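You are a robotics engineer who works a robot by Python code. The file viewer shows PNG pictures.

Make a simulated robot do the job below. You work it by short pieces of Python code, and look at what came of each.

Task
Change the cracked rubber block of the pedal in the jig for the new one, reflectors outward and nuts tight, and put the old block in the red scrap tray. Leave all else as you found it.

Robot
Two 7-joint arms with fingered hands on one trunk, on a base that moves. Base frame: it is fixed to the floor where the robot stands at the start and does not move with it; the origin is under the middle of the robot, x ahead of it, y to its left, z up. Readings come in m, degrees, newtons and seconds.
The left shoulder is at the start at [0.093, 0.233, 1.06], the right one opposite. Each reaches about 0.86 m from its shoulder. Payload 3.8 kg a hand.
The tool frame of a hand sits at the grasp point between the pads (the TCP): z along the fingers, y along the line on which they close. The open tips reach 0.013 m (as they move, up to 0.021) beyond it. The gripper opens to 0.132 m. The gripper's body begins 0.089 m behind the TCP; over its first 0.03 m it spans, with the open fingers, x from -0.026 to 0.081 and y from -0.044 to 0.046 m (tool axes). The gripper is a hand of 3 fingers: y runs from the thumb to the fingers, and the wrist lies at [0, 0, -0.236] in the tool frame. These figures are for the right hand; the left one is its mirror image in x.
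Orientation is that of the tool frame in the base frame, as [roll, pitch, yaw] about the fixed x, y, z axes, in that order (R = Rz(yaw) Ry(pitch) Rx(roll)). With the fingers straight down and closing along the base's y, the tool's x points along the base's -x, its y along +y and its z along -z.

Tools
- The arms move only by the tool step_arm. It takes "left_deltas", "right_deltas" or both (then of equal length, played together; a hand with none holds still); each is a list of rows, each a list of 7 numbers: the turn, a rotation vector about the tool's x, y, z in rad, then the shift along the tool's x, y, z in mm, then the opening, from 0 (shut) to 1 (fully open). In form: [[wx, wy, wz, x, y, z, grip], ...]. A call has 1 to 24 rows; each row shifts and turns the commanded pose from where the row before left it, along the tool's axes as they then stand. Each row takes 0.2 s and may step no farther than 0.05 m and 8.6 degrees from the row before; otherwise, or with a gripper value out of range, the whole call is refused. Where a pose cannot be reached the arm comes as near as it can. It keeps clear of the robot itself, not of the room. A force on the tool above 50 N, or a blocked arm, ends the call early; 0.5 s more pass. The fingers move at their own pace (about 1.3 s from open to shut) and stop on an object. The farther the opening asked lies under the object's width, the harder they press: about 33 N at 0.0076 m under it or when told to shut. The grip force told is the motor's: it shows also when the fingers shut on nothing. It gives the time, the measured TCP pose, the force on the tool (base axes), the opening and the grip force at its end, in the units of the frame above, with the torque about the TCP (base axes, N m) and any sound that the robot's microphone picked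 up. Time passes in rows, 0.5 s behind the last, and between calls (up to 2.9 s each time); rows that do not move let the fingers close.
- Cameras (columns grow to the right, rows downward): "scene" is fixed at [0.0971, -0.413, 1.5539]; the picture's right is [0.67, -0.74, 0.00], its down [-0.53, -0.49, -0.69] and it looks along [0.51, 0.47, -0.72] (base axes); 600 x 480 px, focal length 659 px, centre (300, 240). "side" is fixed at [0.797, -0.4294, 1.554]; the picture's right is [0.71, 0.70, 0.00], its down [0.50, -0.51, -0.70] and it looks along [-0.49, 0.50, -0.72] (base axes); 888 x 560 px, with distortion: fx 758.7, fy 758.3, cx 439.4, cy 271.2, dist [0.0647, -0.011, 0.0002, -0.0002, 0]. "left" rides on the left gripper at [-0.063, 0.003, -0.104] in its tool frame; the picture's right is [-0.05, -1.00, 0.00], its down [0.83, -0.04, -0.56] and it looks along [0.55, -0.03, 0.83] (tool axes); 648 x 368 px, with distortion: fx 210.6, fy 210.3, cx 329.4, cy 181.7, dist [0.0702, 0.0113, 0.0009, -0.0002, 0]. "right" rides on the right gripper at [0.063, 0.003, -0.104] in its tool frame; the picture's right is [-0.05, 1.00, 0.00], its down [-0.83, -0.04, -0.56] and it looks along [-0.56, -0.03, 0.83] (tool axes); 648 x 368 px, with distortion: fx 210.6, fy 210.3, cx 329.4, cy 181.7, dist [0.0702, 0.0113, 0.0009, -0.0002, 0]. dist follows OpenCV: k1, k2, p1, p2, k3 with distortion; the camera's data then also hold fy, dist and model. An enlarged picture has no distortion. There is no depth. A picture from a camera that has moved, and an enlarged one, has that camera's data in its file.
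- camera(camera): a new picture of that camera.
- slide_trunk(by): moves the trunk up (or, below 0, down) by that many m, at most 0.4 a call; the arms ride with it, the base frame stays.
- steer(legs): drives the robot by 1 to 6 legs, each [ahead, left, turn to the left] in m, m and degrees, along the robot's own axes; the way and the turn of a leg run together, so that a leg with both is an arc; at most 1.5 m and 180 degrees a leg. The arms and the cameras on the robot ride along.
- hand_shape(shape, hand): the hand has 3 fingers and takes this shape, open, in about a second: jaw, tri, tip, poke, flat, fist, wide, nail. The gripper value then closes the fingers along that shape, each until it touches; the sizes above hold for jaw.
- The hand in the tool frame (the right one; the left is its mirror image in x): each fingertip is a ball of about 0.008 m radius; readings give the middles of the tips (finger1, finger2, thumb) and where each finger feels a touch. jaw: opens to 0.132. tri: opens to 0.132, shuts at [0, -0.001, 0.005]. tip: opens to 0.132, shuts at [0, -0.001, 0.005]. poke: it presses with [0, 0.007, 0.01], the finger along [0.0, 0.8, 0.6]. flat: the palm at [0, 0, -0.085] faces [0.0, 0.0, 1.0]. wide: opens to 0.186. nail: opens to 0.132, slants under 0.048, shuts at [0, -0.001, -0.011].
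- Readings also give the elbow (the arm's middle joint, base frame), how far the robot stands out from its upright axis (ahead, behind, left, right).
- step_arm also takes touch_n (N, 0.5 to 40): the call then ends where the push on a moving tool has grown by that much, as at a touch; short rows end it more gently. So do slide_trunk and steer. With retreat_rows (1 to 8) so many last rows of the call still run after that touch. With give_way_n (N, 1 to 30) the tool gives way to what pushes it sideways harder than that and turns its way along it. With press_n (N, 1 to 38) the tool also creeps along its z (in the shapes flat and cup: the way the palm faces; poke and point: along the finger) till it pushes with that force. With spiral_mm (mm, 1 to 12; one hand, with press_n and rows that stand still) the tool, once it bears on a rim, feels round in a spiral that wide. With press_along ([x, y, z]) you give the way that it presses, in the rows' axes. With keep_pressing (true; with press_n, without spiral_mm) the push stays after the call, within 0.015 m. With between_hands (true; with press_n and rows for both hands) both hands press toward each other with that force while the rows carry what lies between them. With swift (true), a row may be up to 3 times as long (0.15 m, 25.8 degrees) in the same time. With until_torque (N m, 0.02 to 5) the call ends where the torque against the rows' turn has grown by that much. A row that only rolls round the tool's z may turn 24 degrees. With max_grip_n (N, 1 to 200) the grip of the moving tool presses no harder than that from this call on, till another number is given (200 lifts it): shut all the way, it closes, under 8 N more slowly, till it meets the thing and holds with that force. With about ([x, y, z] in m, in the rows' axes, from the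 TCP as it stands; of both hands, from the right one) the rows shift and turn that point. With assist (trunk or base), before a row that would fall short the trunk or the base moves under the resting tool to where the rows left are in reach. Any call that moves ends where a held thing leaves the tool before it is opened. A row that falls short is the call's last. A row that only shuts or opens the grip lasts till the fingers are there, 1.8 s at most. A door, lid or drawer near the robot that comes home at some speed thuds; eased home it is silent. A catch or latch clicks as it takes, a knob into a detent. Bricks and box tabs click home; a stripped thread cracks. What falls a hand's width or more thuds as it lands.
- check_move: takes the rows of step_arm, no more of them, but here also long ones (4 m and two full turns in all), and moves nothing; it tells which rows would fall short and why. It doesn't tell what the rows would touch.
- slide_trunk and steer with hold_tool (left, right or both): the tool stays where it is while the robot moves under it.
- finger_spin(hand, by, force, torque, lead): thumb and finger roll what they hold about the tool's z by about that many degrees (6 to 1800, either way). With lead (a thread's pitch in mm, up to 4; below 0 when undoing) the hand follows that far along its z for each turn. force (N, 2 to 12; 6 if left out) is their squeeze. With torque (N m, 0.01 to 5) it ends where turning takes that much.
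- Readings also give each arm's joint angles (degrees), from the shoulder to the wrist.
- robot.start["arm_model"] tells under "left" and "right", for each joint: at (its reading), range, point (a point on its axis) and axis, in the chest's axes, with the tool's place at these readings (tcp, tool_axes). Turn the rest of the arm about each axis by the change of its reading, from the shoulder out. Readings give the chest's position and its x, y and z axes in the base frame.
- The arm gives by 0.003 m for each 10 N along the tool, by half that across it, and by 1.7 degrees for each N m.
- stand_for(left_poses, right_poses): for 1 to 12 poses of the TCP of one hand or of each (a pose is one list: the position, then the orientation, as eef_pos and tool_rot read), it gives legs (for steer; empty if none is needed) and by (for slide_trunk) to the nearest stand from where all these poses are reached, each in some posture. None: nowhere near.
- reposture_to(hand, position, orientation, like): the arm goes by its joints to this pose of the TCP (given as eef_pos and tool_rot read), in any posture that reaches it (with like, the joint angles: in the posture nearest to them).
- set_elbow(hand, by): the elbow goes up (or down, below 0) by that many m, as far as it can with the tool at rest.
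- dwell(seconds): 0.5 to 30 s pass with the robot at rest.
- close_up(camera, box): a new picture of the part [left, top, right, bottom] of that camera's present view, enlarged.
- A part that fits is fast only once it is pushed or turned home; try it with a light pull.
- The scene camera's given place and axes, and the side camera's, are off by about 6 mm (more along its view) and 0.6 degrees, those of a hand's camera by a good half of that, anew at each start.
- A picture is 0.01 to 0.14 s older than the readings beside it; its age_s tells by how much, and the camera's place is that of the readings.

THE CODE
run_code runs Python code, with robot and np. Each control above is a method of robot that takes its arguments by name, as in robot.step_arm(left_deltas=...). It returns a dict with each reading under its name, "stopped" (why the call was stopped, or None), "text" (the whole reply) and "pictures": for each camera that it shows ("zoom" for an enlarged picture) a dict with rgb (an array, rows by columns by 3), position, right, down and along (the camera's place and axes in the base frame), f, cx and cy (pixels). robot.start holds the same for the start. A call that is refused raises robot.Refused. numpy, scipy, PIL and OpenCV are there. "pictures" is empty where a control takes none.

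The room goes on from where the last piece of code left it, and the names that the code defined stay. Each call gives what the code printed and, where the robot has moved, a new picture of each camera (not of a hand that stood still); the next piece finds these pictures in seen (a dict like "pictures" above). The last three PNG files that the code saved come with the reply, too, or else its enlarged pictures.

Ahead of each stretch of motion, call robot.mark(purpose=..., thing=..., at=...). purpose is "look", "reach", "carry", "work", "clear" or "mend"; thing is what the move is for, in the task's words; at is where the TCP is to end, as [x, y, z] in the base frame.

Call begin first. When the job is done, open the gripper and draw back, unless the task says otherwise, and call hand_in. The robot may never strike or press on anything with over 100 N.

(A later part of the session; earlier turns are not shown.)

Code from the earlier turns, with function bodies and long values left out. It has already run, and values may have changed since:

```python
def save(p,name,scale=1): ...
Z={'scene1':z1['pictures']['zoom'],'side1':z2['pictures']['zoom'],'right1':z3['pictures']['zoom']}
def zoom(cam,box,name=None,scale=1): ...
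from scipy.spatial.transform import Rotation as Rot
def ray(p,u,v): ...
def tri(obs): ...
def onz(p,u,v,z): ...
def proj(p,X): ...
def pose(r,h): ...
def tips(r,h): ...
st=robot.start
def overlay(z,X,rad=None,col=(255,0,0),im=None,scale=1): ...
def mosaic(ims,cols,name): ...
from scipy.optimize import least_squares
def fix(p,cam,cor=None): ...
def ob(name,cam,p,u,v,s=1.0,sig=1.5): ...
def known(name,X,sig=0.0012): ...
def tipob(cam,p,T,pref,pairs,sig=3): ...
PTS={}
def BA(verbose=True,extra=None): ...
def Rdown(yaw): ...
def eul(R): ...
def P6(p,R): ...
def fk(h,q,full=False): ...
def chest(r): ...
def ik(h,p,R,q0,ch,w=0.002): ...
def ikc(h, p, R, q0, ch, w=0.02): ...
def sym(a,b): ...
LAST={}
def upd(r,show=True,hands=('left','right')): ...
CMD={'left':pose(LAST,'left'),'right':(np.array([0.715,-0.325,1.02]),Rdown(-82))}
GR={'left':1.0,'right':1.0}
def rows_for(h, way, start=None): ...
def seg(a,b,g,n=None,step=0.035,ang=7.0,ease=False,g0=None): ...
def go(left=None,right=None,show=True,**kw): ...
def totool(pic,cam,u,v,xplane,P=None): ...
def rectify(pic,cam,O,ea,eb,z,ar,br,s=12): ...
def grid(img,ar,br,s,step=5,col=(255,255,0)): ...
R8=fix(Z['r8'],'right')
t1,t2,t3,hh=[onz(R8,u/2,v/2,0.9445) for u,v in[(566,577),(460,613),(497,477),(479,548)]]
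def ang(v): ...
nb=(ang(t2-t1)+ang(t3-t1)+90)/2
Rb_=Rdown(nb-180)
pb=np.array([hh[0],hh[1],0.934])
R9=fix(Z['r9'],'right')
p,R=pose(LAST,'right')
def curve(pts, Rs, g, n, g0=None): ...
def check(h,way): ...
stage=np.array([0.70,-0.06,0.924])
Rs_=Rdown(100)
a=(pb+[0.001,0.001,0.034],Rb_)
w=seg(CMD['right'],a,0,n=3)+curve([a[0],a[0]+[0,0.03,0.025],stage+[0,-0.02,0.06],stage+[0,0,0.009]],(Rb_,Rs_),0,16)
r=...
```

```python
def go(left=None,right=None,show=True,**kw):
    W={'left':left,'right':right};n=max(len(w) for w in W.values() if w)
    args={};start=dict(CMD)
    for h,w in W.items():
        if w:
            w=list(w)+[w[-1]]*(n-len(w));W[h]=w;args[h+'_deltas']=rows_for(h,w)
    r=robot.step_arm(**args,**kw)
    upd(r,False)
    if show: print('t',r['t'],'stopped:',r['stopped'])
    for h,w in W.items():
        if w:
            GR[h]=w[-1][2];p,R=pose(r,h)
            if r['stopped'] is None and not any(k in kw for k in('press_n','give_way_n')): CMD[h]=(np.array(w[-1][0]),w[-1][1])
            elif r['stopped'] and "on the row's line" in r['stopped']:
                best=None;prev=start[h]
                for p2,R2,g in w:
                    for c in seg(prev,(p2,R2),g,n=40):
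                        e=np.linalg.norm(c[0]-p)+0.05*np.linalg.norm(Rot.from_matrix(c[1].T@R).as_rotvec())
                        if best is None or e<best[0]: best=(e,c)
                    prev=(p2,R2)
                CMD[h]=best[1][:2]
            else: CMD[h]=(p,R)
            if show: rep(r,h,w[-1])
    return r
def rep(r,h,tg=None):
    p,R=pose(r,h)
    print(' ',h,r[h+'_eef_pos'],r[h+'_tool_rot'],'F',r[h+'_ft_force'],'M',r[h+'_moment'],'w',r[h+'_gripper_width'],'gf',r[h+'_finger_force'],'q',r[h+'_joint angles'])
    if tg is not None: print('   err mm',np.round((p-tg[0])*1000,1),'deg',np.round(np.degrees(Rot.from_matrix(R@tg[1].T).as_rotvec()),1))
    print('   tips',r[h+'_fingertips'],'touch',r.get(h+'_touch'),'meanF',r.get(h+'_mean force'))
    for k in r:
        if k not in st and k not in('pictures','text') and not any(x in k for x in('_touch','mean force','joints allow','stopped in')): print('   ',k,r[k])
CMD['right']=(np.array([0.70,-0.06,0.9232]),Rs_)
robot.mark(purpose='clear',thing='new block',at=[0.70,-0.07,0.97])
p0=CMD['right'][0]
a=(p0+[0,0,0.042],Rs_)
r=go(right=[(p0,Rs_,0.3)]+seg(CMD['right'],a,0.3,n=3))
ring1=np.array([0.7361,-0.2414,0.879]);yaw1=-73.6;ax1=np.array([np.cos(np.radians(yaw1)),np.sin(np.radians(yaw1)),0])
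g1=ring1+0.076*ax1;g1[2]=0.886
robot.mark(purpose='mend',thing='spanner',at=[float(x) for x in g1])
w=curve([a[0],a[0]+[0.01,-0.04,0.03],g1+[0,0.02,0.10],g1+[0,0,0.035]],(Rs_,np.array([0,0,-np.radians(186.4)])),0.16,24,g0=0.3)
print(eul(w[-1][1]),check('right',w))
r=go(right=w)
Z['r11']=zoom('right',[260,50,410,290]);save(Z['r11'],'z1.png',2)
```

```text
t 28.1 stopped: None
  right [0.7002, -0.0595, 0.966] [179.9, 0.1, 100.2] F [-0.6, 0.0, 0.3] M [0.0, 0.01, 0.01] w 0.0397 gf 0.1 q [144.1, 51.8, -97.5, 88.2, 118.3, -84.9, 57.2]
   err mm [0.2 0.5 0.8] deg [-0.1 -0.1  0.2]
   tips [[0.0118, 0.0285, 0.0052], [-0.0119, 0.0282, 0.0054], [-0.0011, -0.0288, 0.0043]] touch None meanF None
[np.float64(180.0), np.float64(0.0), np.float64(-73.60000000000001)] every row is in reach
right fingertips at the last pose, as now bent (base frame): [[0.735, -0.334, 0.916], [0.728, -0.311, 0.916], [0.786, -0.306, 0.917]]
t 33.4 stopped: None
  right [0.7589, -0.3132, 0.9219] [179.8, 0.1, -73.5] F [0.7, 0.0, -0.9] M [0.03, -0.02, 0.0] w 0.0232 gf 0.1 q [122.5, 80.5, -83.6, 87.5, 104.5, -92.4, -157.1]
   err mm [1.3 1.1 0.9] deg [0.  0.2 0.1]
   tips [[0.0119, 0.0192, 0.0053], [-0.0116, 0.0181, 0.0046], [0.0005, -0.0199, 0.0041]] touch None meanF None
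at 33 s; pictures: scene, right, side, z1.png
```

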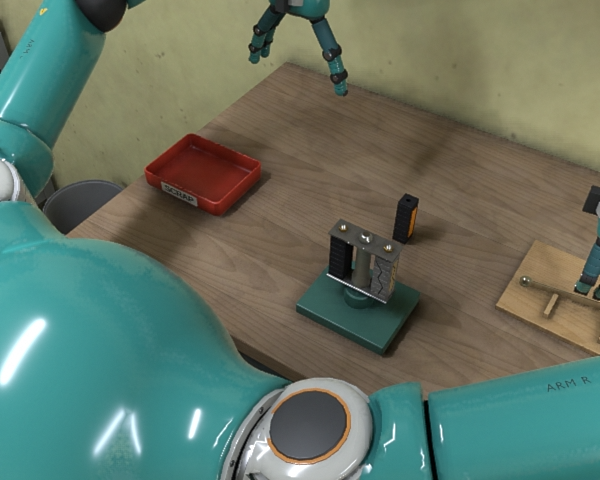

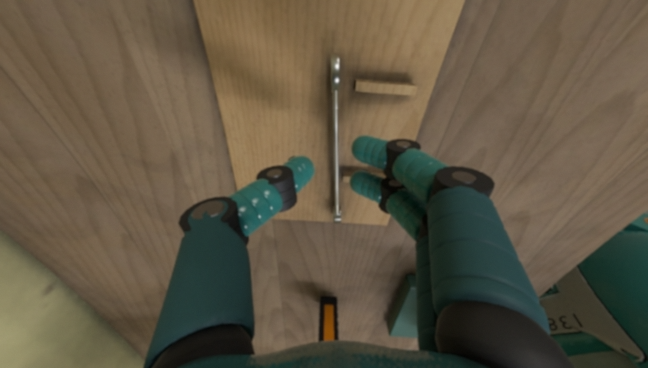

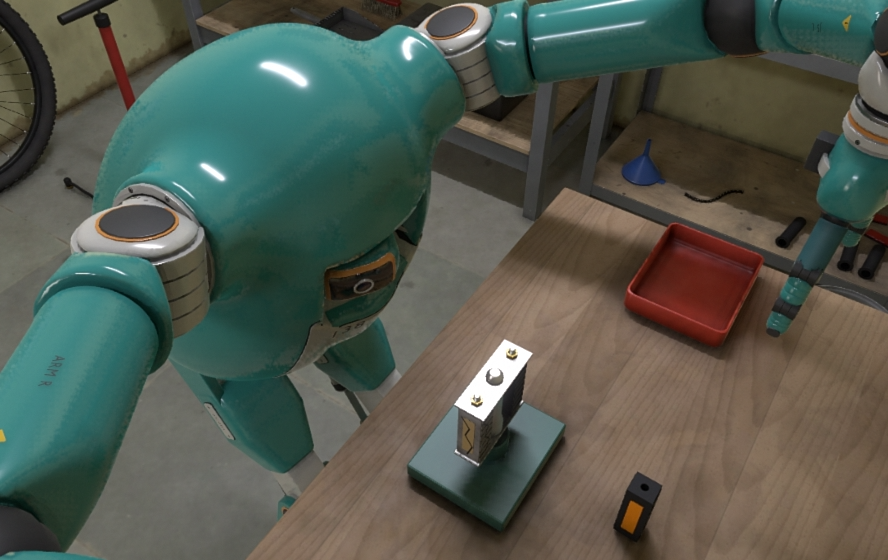

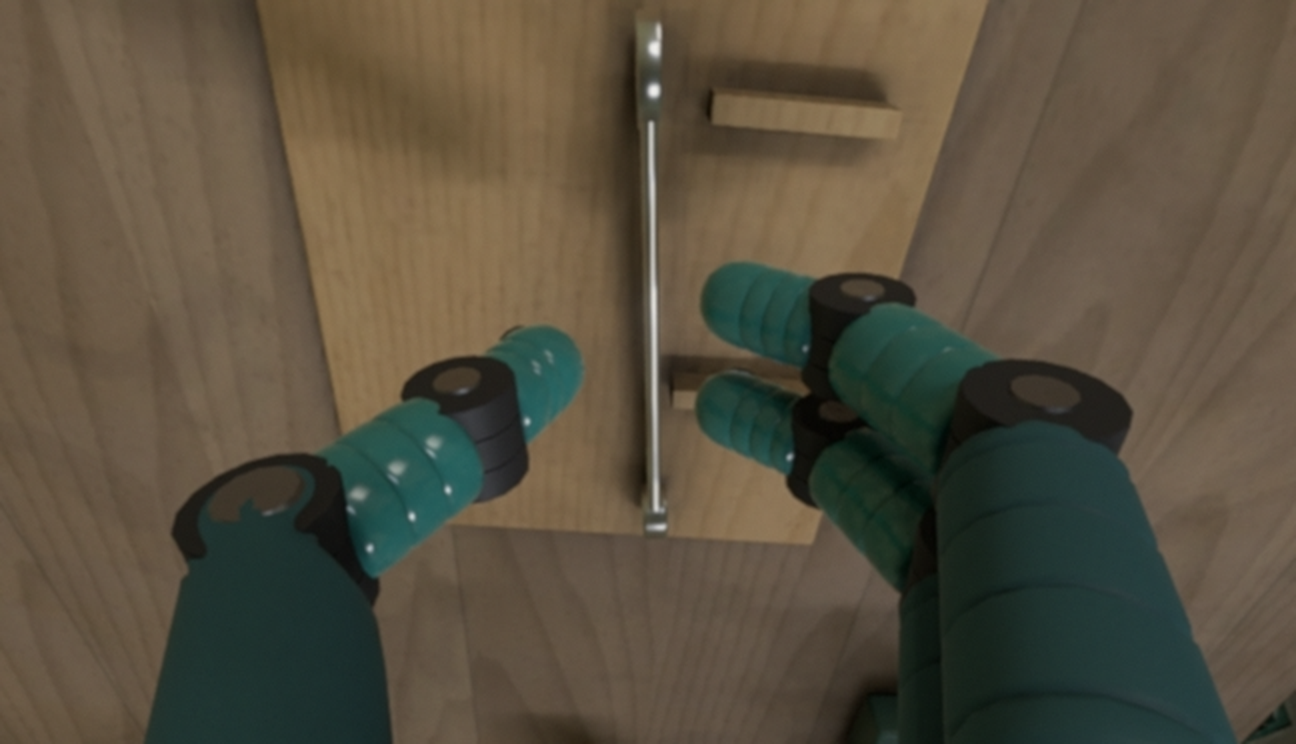

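```python
R11=fix(Z['r11'],'right');p,R=pose(LAST,'right')
for u,v in[(650,130),(653,300),(655,500)]:
    X=onz(R11,u/2,v/2,0.885);print(X,R.T@(X-p)*1000)
Xc=onz(R11,653/2,300/2,0.885);bx1=np.array([-ax1[1],ax1[0],0])
g1=g1+bx1*np.dot(Xc-g1,bx1);g1[2]=0.8858;R1=Rdown(yaw1);print(g1)
r=go(right=seg(CMD['right'],(g1+[0,0,0.008],R1),0.13,n=3)+seg((g1+[0,0,0.008],R1),(g1,R1),0.13,n=2)+[(g1,R1,0.012)]*2,max_grip_n=10)
Z['r12']=zoom('right',[260,50,410,290]);save(Z['r12'],'z1.png',2)
```

```text
[ 0.7655 -0.3478  0.885 ] [35.1179  3.404  36.8509]
[ 0.7554 -0.3117  0.885 ] [-2.331   2.7802 36.9141]
[ 0.7392 -0.2519  0.885 ] [-64.3088   1.3115  37.0171]
[ 0.7563 -0.3147  0.8858]
t 36.2 stopped: None
  right [0.7581, -0.3146, 0.8849] [179.8, 0.2, -73.6] F [0.4, 0.3, -0.5] M [0.0, 0.01, 0.0] w 0.0005 gf 10.1 q [118.5, 80.6, -83.9, 89.5, 102.8, -88.1, -156.3]
   err mm [ 1.8  0.1 -0.9] deg [0.1 0.2 0. ]
   tips [[0.0118, 0.0081, 0.0051], [-0.0121, 0.0066, 0.0055], [-0.0006, -0.0094, 0.004]] touch [[0.0112, 0.0022, 0.0041], [-0.0114, 0.0015, 0.005], [0.0, -0.0016, 0.0042]] meanF [0.25, 0.1, 0.11]
at 36 s; pictures: scene, right, side, z1.png
```

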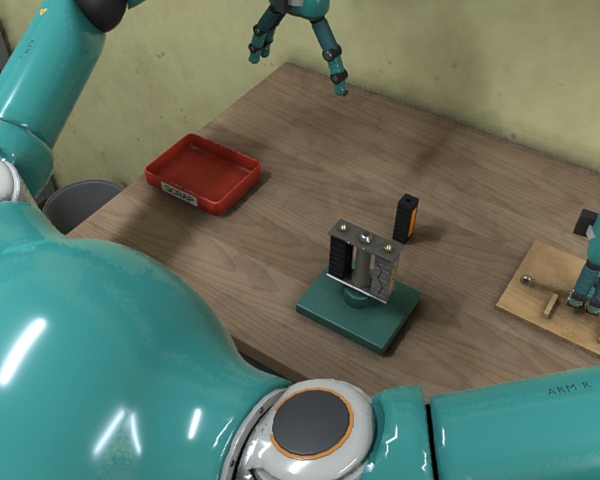

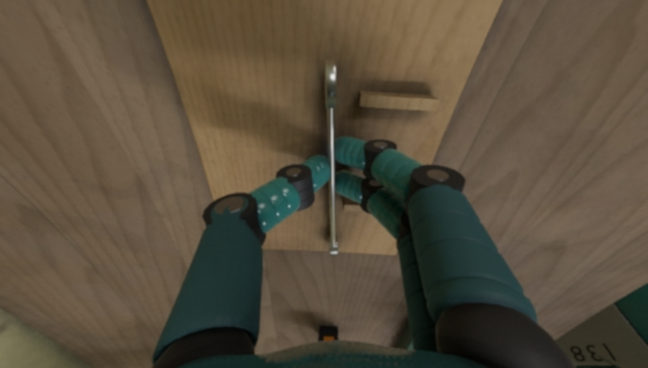

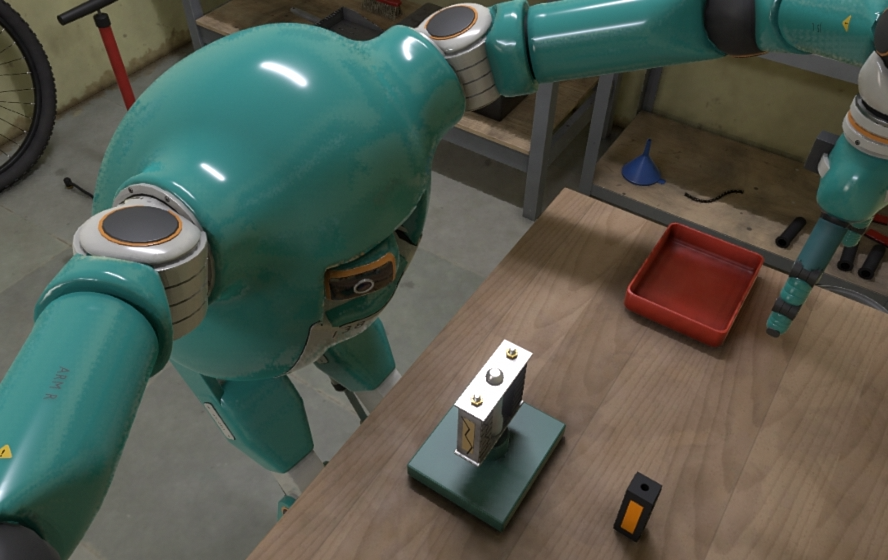

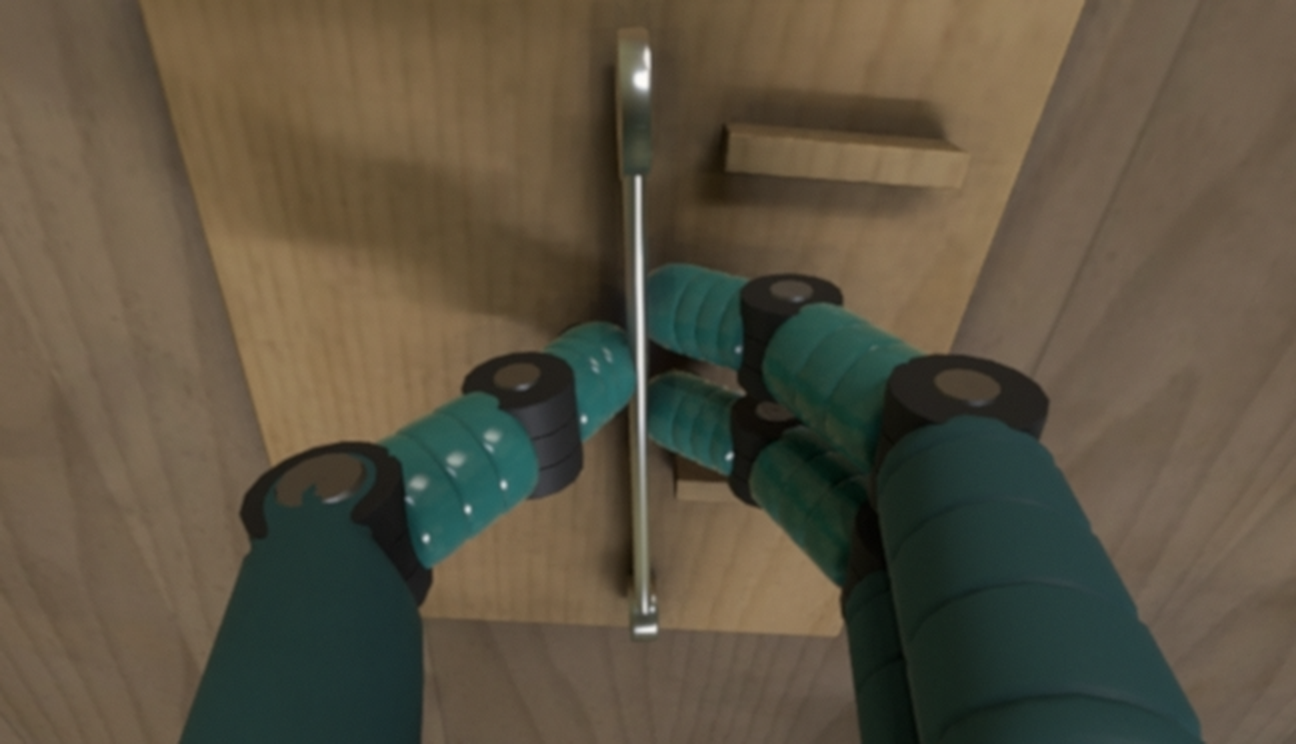

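```python
ring0=np.array([0.7148,-0.2644,0.881]);yaw2=-81.3
ax2=np.array([np.cos(np.radians(yaw2)),np.sin(np.radians(yaw2)),0]);bx2=np.array([-ax2[1],ax2[0],0])
R2v=Rdown(yaw2)
Rl=Rot.from_rotvec(ax2*np.radians(30)).as_matrix()@R2v
if np.dot(Rl[:,2],bx2)<0: Rl=Rot.from_rotvec(-ax2*np.radians(30)).as_matrix()@R2v
print('tool z',Rl[:,2],'tool y',Rl[:,1])
edge=ring0+ax2*0.066+bx2*0.0095;edge[2]=0.879
pl=edge-Rl@np.array([0,0.0018,0.0102]);print(pl)
a=(g1+[0,0,0.02],R1)
w=seg(CMD['right'],a,0.012,n=2)+curve([a[0],a[0]+[-0.01,0,0.006],pl+[0,0,0.016],pl+[0,0,0.007]],(R1,Rl),0.012,6)
print(check('right',w))
r=go(right=w)
Z['r13']=zoom('right',[260,50,410,290]);save(Z['r13'],'z1.png',2)
Z['s13']=zoom('scene',[500,240,600,350]);save(Z['s13'],'z2.png',1.5)
```

```text
tool z [ 0.4942  0.0756 -0.866 ] tool y [-0.8561 -0.131  -0.5   ]
[ 0.7307 -0.3287  0.8887]
every row is in reach
right fingertips at the last pose, as now bent (base frame): [[0.729, -0.342, 0.887], [0.726, -0.318, 0.888], [0.741, -0.327, 0.897]]
t 38.3 stopped: None
  right [0.7317, -0.3287, 0.8958] [-150.0, 0.1, -81.0] F [-0.5, -0.2, 0.1] M [-0.04, 0.01, 0.0] w 0.0006 gf 9.6 q [113.3, 103.6, -82.4, 123.8, 79.8, -60.4, -131.2]
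   err mm [1.  0.  0.1] deg [0.1 0.  0.3]
   tips [[0.0118, 0.0081, 0.0051], [-0.0121, 0.0066, 0.0055], [-0.0003, -0.0078, 0.0045]] touch [[0.0128, 0.0017, 0.0042], [-0.011, 0.0013, 0.0045], [-0.0005, -0.0019, 0.0046]] meanF None
at 38 s; pictures: scene, right, side, z1.png, z2.png
```

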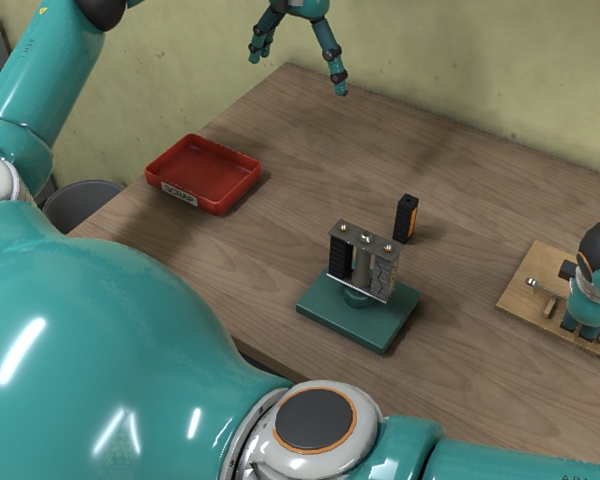

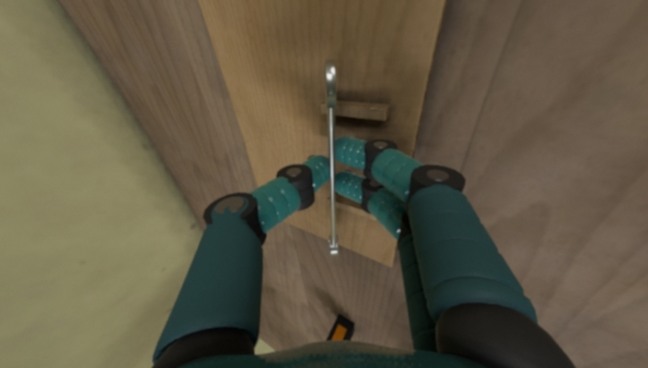

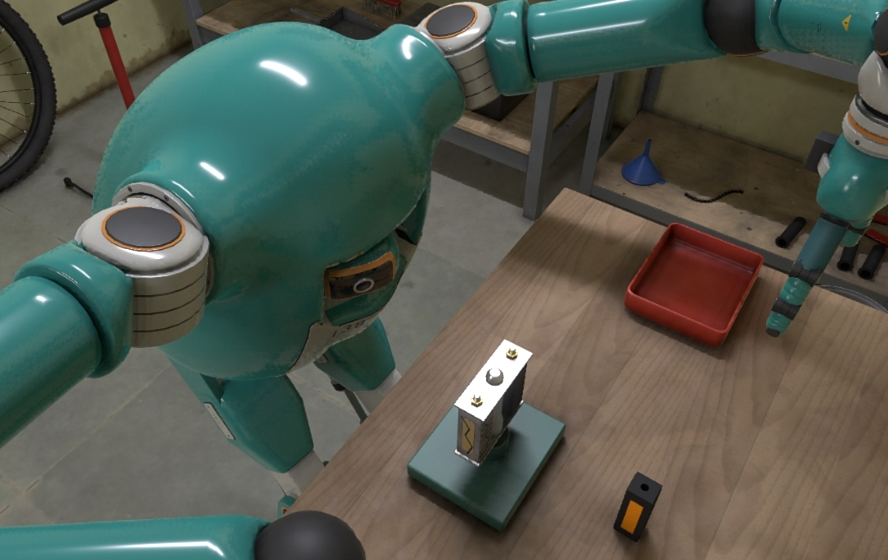

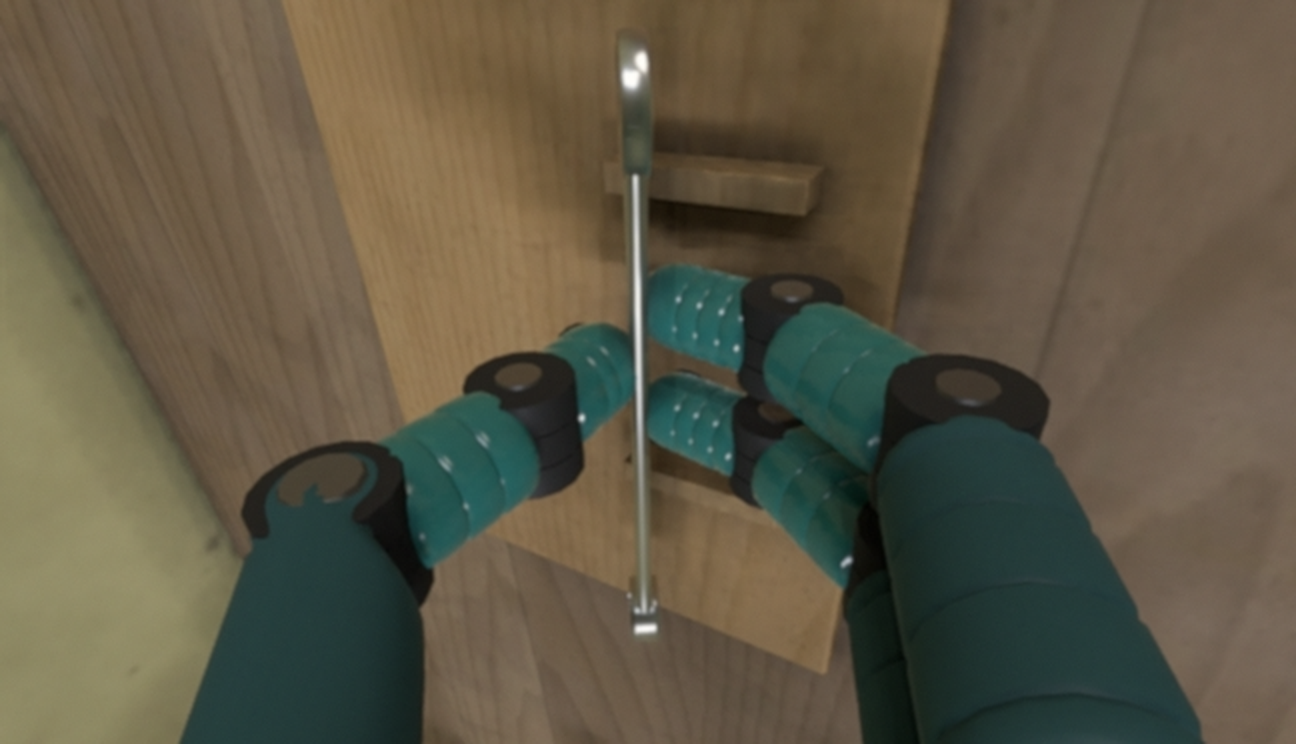

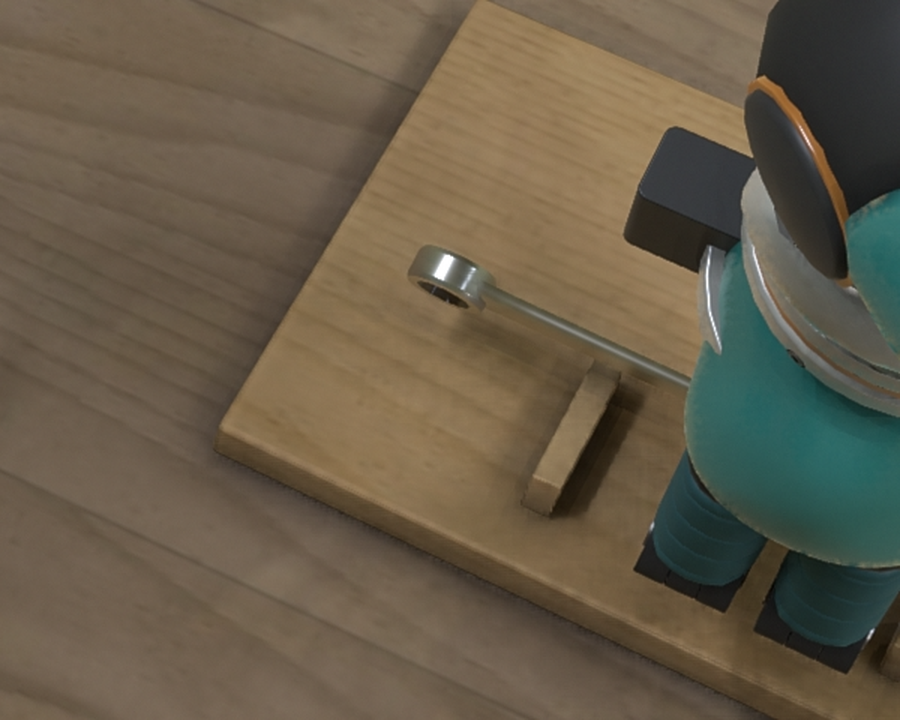

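```python
pl2=pl-bx2*0.003
r=go(right=[(pl2+[0,0,0.004],Rl,0.012)]+seg((pl2+[0,0,0.004],Rl),(pl2-[0,0,0.001],Rl),0.012,n=4),touch_n=2)
p0=CMD['right'][0]
land=ring0+ax2*0.070+bx2*0.002;land[2]=0.905
w=curve([p0,p0+[0,0,0.003]-bx2*0.002,land-bx2*0.003-[0,0,0.008],land],(Rl,R2v),0.19,6,g0=0.03)
r=go(right=w)
Z['r14']=zoom('right',[260,50,410,290]);save(Z['r14'],'z1.png',2)
Z['s14']=zoom('scene',[500,240,600,350]);save(Z['s14'],'z2.png',1.5)
```

```text
t 40.2 stopped: stopped in row 5 (right hand): the force on the tool changed by as much as was asked; the commanded pose now lies on the row's line, as far along as the tool got
  right [0.7269, -0.3295, 0.8884] [-150.1, 0.0, -81.0] F [0.1, 0.5, 1.1] M [0.0, -0.02, 0.03] w 0.0009 gf 10.0 q [112.3, 104.1, -82.8, 124.6, 78.9, -59.5, -130.6]
   err mm [-0.8 -0.3  0.7] deg [-0.   0.1  0.3]
   tips [[0.0118, 0.0081, 0.0051], [-0.0121, 0.0066, 0.0055], [0.0001, -0.0089, 0.0039]] touch [[0.0124, 0.002, 0.0041], [-0.0116, 0.0011, 0.0059], [-0.0002, -0.0023, 0.0043]] meanF None
t 41.8 stopped: None
  right [0.7271, -0.3336, 0.9056] [179.8, -0.1, -80.9] F [0.1, 0.0, 0.8] M [0.01, 0.0, 0.0] w 0.0258 gf 0.0 q [117.9, 86.9, -80.6, 96.3, 103.5, -90.6, -147.9]
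   err mm [-0.3 -0.3  0.6] deg [-0.1  0.2  0.4]
   tips [[0.0127, 0.0201, 0.0049], [-0.0118, 0.02, 0.0048], [-0.0006, -0.0212, 0.0041]] touch None meanF None
at 42 s; pictures: scene, right, side, z1.png, z2.png
```

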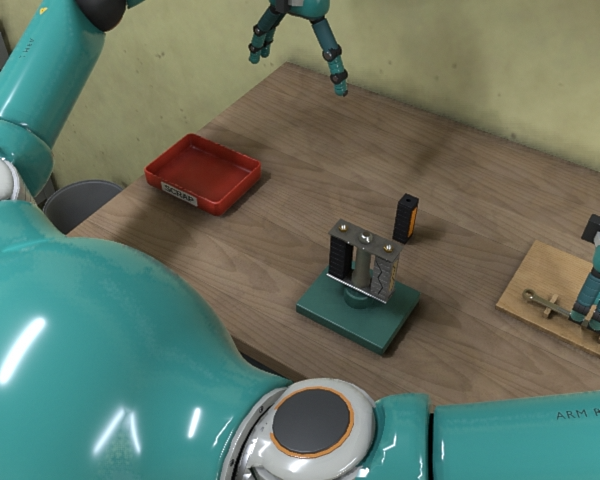

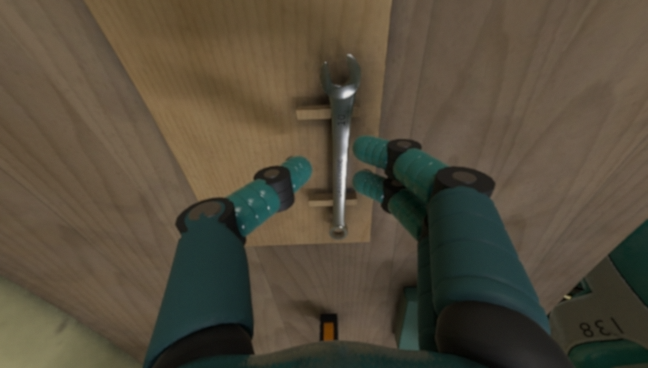

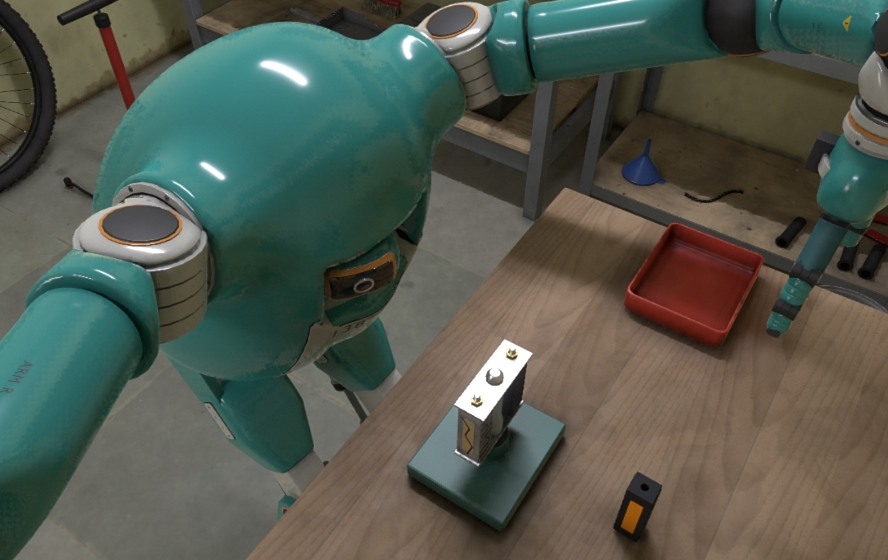

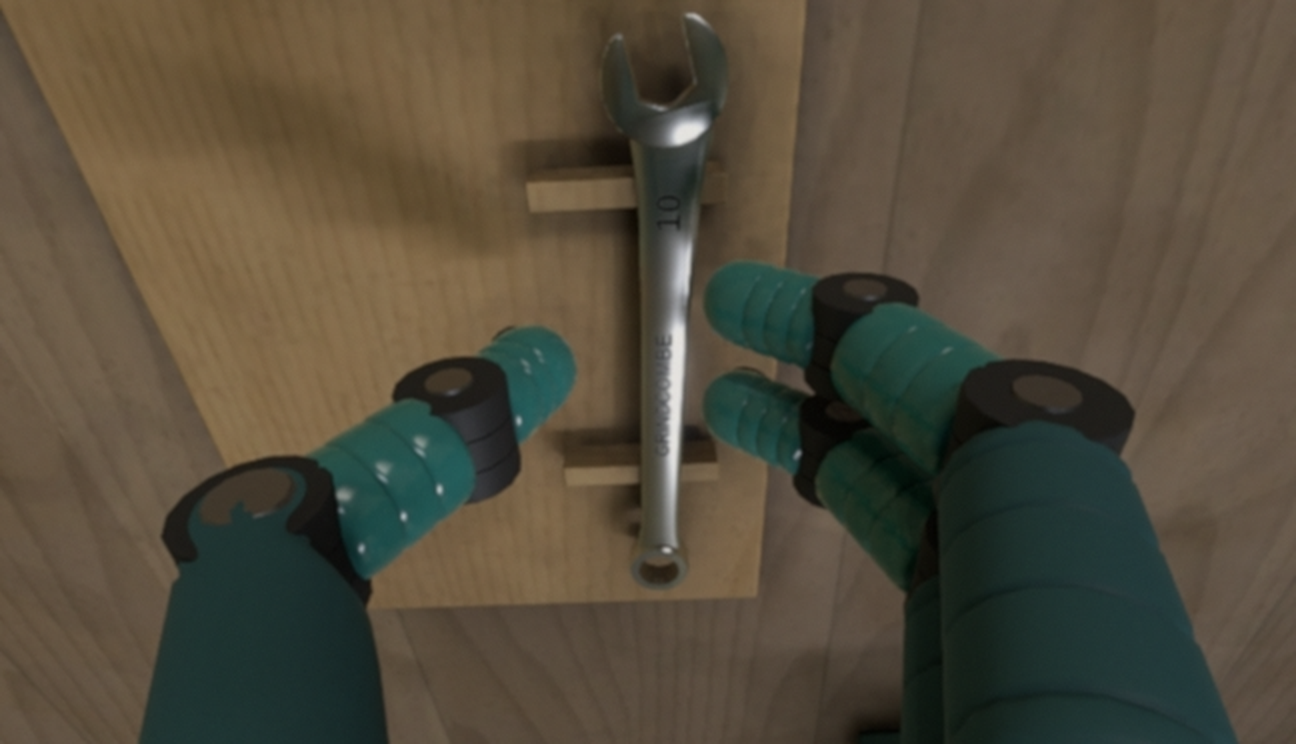

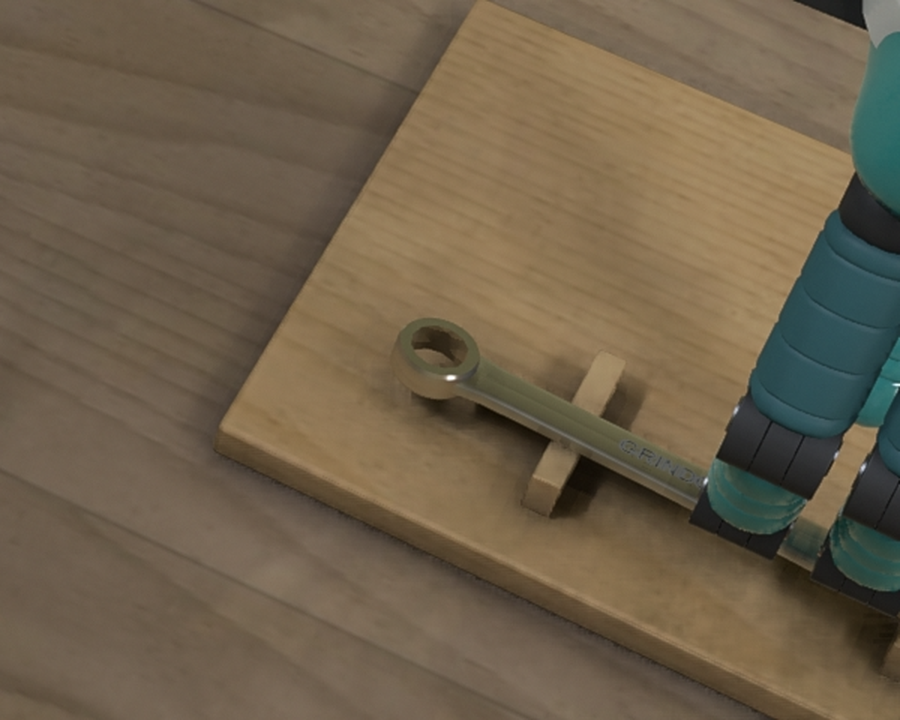

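```python
R14=fix(Z['r14'],'right');p,R=pose(LAST,'right')
print(tri([(R14,660/2,568/2),(fix(Z['s14'],'scene'),437/1.5,346/1.5)]))
rg=onz(R14,660/2,568/2,0.8848);tn=onz(R14,669/2,214/2,0.8832);print(rg,tn,ang(tn-rg),np.linalg.norm(tn-rg))
print('bar',onz(R14,528/2,212/2,0.8795),onz(R14,723/2,203/2,0.8795))
yaw3=ang(tn-rg);ax3=np.array([np.cos(np.radians(yaw3)),np.sin(np.radians(yaw3)),0]);R3=Rdown(yaw3)
print('bar a',np.dot(onz(R14,723/2,203/2,0.8795)-rg,ax3))
g3=rg+ax3*0.077;g3[2]=0.8859;print(g3)
robot.mark(purpose='reach',thing='spanner',at=[float(x) for x in g3])
r=go(right=seg(CMD['right'],(g3+[0,0,0.008],R3),0.16,n=2)+seg((g3+[0,0,0.008],R3),(g3,R3),0.14,n=2)+[(g3,R3,0.0)]*2,max_grip_n=10)
Z['r15']=zoom('right',[260,50,410,290]);save(Z['r15'],'z1.png',2)
```

```text
(array([ 0.7144, -0.2579,  0.8853]), [0.7, 0.7])
[ 0.7141 -0.2581  0.8848] [ 0.725  -0.3552  0.8832] -83.59006519032893 0.09767139158556959
bar [ 0.7529 -0.3515  0.8795] [ 0.7142 -0.3574  0.8795]
bar a 0.09861296259132438
[ 0.7227 -0.3347  0.8859]
t 44.2 stopped: None
  right [0.7237, -0.3344, 0.8875] [179.8, 0.1, -83.2] F [0.2, 0.6, -0.5] M [-0.03, -0.03, -0.03] w 0.0058 gf 10.3 q [115.7, 87.5, -81.1, 98.2, 102.6, -88.1, -145.0]
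   err mm [1.  0.3 1.6] deg [0.1 0.2 0.4]
   tips [[0.0121, 0.0115, 0.0045], [-0.0119, 0.0114, 0.0055], [-0.0004, -0.012, 0.0044]] touch [[0.0122, 0.0061, 0.0064], [-0.0118, 0.0052, 0.0052], [0.0016, -0.0063, 0.0045]] meanF [-0.1, 0.14, 0.33]
at 44 s; pictures: scene, right, side, z1.png
```

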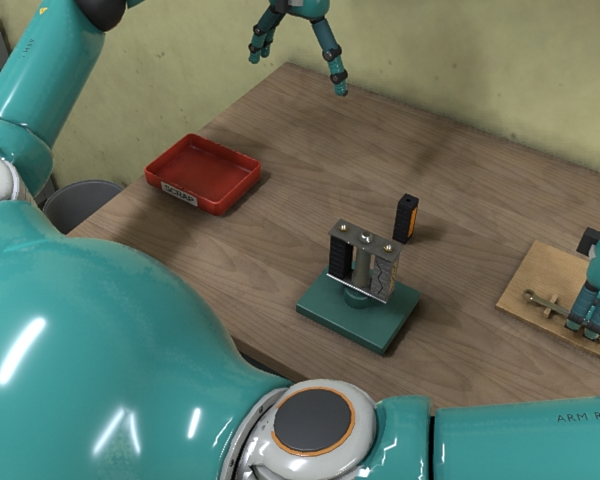

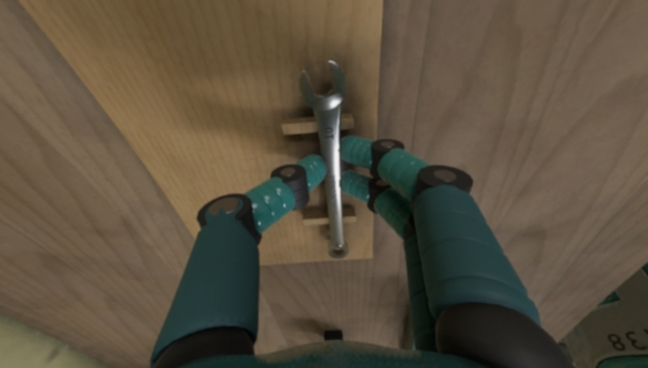

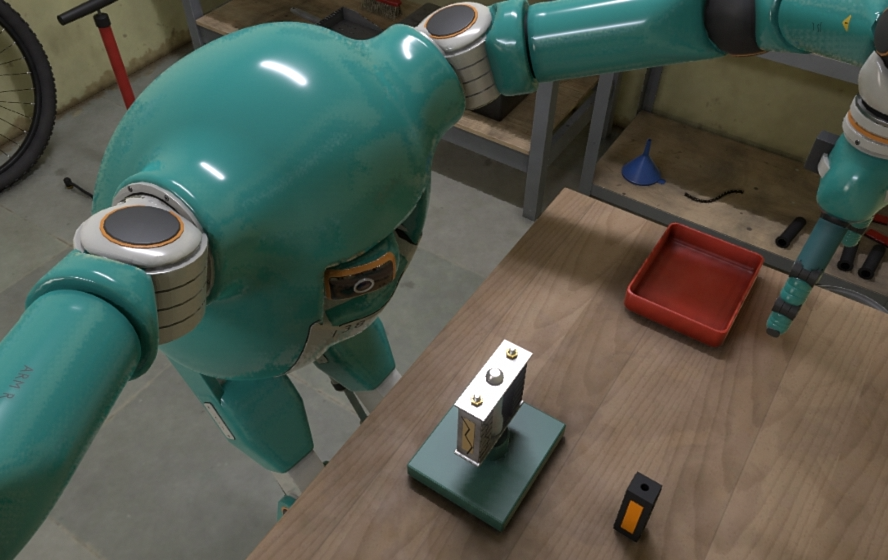

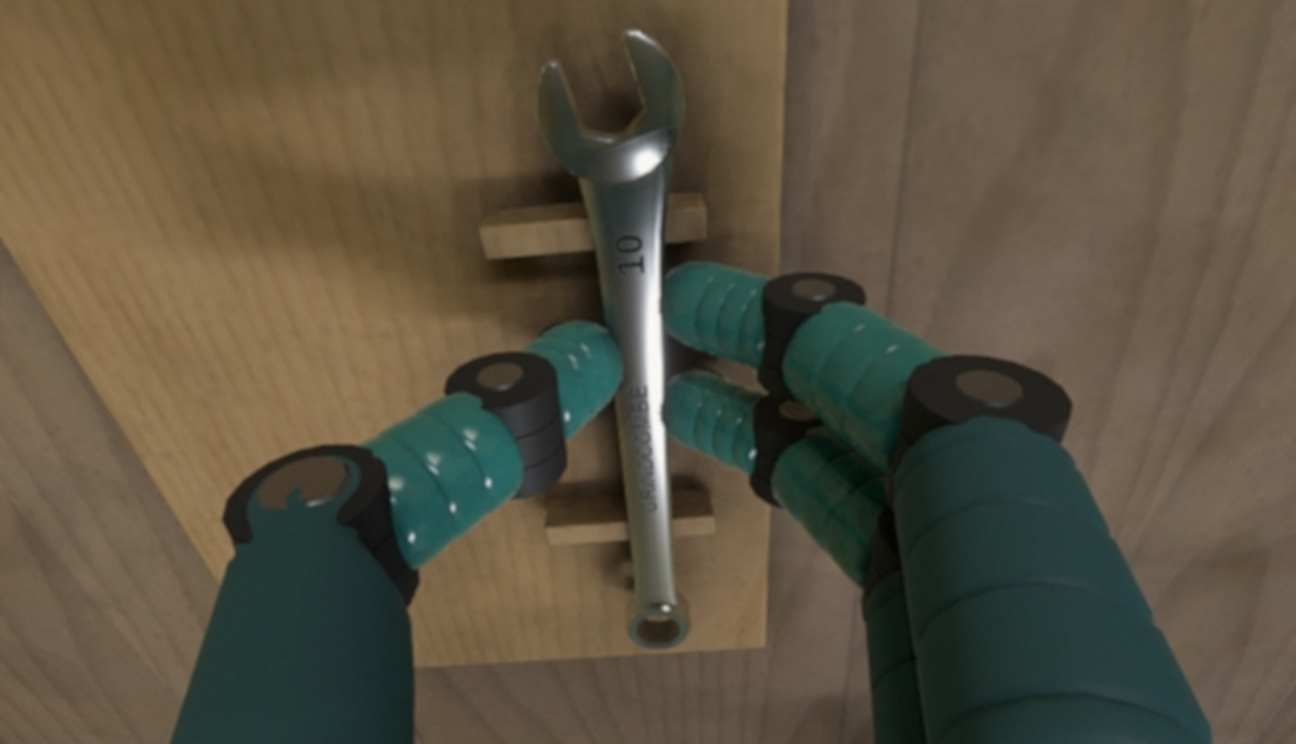

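```python
def camshift(pic,cam,obs,s=2):
    q=fix(pic,cam)
    def f(d):
        qq=dict(q);qq['position']=q['position']+d/1000
        return np.concatenate([proj(qq,PTS[n] if isinstance(n,str) else n)[0]-np.array([u,v])/s for n,(u,v) in obs])
    sol=least_squares(f,np.zeros(3));return sol.x,np.round(sol.fun,1)
print(camshift(Z['r15'],'right',[('barR_f1',(486,257)),('barR_n1',(706,238)),('barL_f1',(549,543)),('barL_n1',(715,533)),('board_nl',(765,646))]))
print(camshift(Z['r6'],'right',[('barR_f1',(502,365)),('barL_f1',(550,617)),('barL_n1',(731,609)),('board_nl',(781,706))]))
print(camshift(Z['r14'],'right',[('barR_f1',(528,212)),('barR_n1',(723,203)),('barL_f1',(567,485)),('barL_n1',(718,477)),('board_nl',(757,597))]))
print(camshift(Z['r12'],'right',[('barR_f1',(727,172)),('barR_n1',(960,187)),('barL_f1',(678,499)),('board_nl',(838,636))]))
Z['r15b']=zoom('right',[305,130,375,200]);save(Z['r15b'],'z1.png',2)
```

```text
(array([0.4851, 0.0423, 0.6937]), array([ 0.9,  0.1,  0.2, -0. , -0.9,  0.1, -1.6, -1. ,  1.3,  1. ]))
(array([-0.7119, -0.1803,  0.8723]), array([ 0.4,  0.3, -0.4,  0.4, -1.6, -1.2,  1.9,  0.5]))
(array([ 0.1182, -0.3736,  0.9109]), array([ 1. ,  0.3,  0.9, -0.3, -1.4, -0.2, -1.7,  0.3,  0.7, -0.1]))
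(array([ 0.6038, -1.2872,  0.5523]), array([ 0.6, -0.6, -0.7,  0.9, -1.2, -0.8,  1.8,  0.7]))
at 44 s; pictures: z1.png
```

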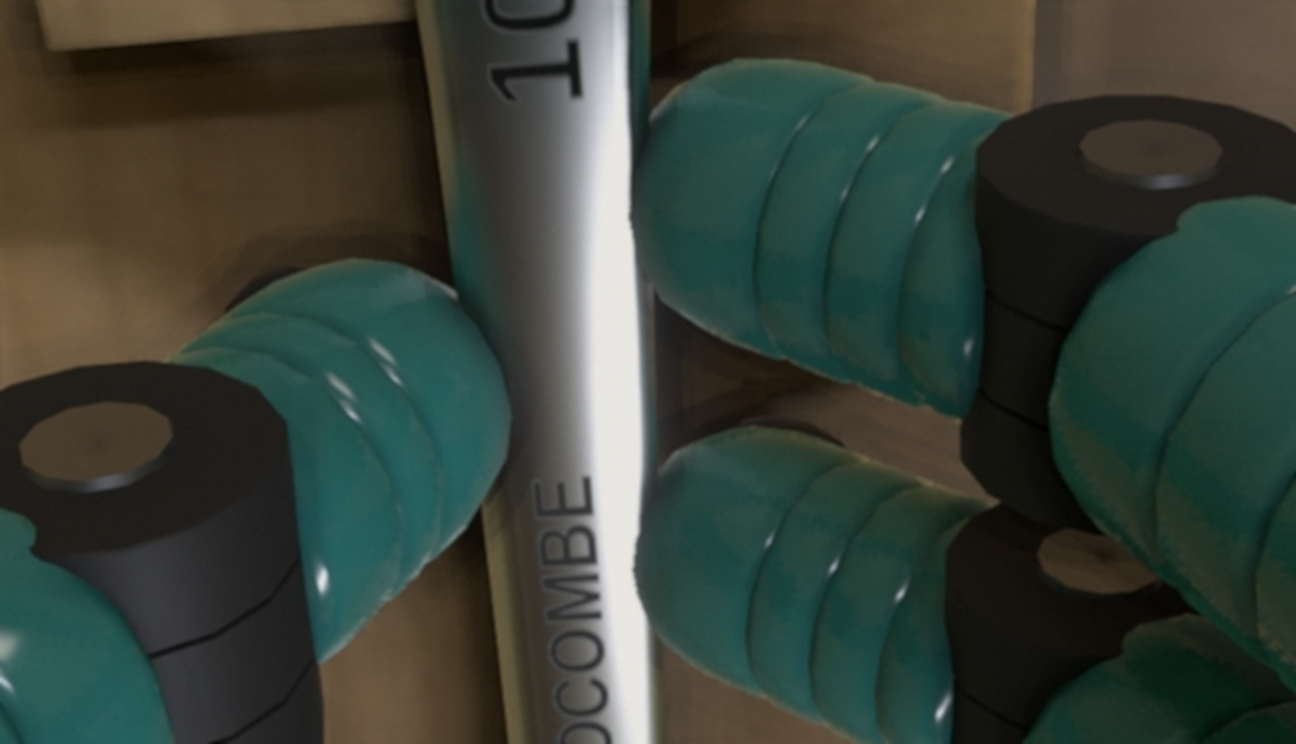

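```python
g4=g3-[0,0,0.0016]
r=go(right=[(g3,R3,0.11),(g4,R3,0.11),(g4,R3,0.11)],max_grip_n=10)
if r['right_eef_pos'][2]<0.8866:
    r=go(right=[(g4,R3,0.0)]*2,max_grip_n=10)
Z['r16']=zoom('right',[260,50,410,290]);save(Z['r16'],'z2.png',2)
Z['r16b']=zoom('right',[305,130,375,200]);save(Z['r16b'],'z1.png',2)
```

```text
t 45.7 stopped: None
  right [0.7225, -0.333, 0.8848] [179.8, 0.1, -83.2] F [0.3, -0.5, -0.4] M [-0.01, 0.0, 0.02] w 0.0136 gf 0.1 q [115.5, 87.3, -81.1, 98.1, 102.4, -87.8, -145.0]
   err mm [-0.2  1.7  0.5] deg [0.1 0.2 0.4]
   tips [[0.0114, 0.0156, 0.0054], [-0.0122, 0.0158, 0.0046], [-0.0001, -0.0152, 0.0037]] touch None meanF None
t 47.0 stopped: None
  right [0.7224, -0.3332, 0.8847] [179.8, 0.1, -83.2] F [0.1, -0.2, 1.1] M [0.02, -0.01, -0.02] w 0.0034 gf 0.1 q [115.4, 87.4, -81.1, 98.2, 102.4, -87.8, -145.0]
   err mm [-0.3  1.5  0.4] deg [0.1 0.2 0.4]
   tips [[0.0121, 0.0049, 0.0031], [-0.012, 0.0058, 0.0034], [0.001, -0.0029, 0.0005]] touch None meanF [-0.13, 0.06, 0.25]
at 47 s; pictures: scene, side, z2.png, z1.png
```

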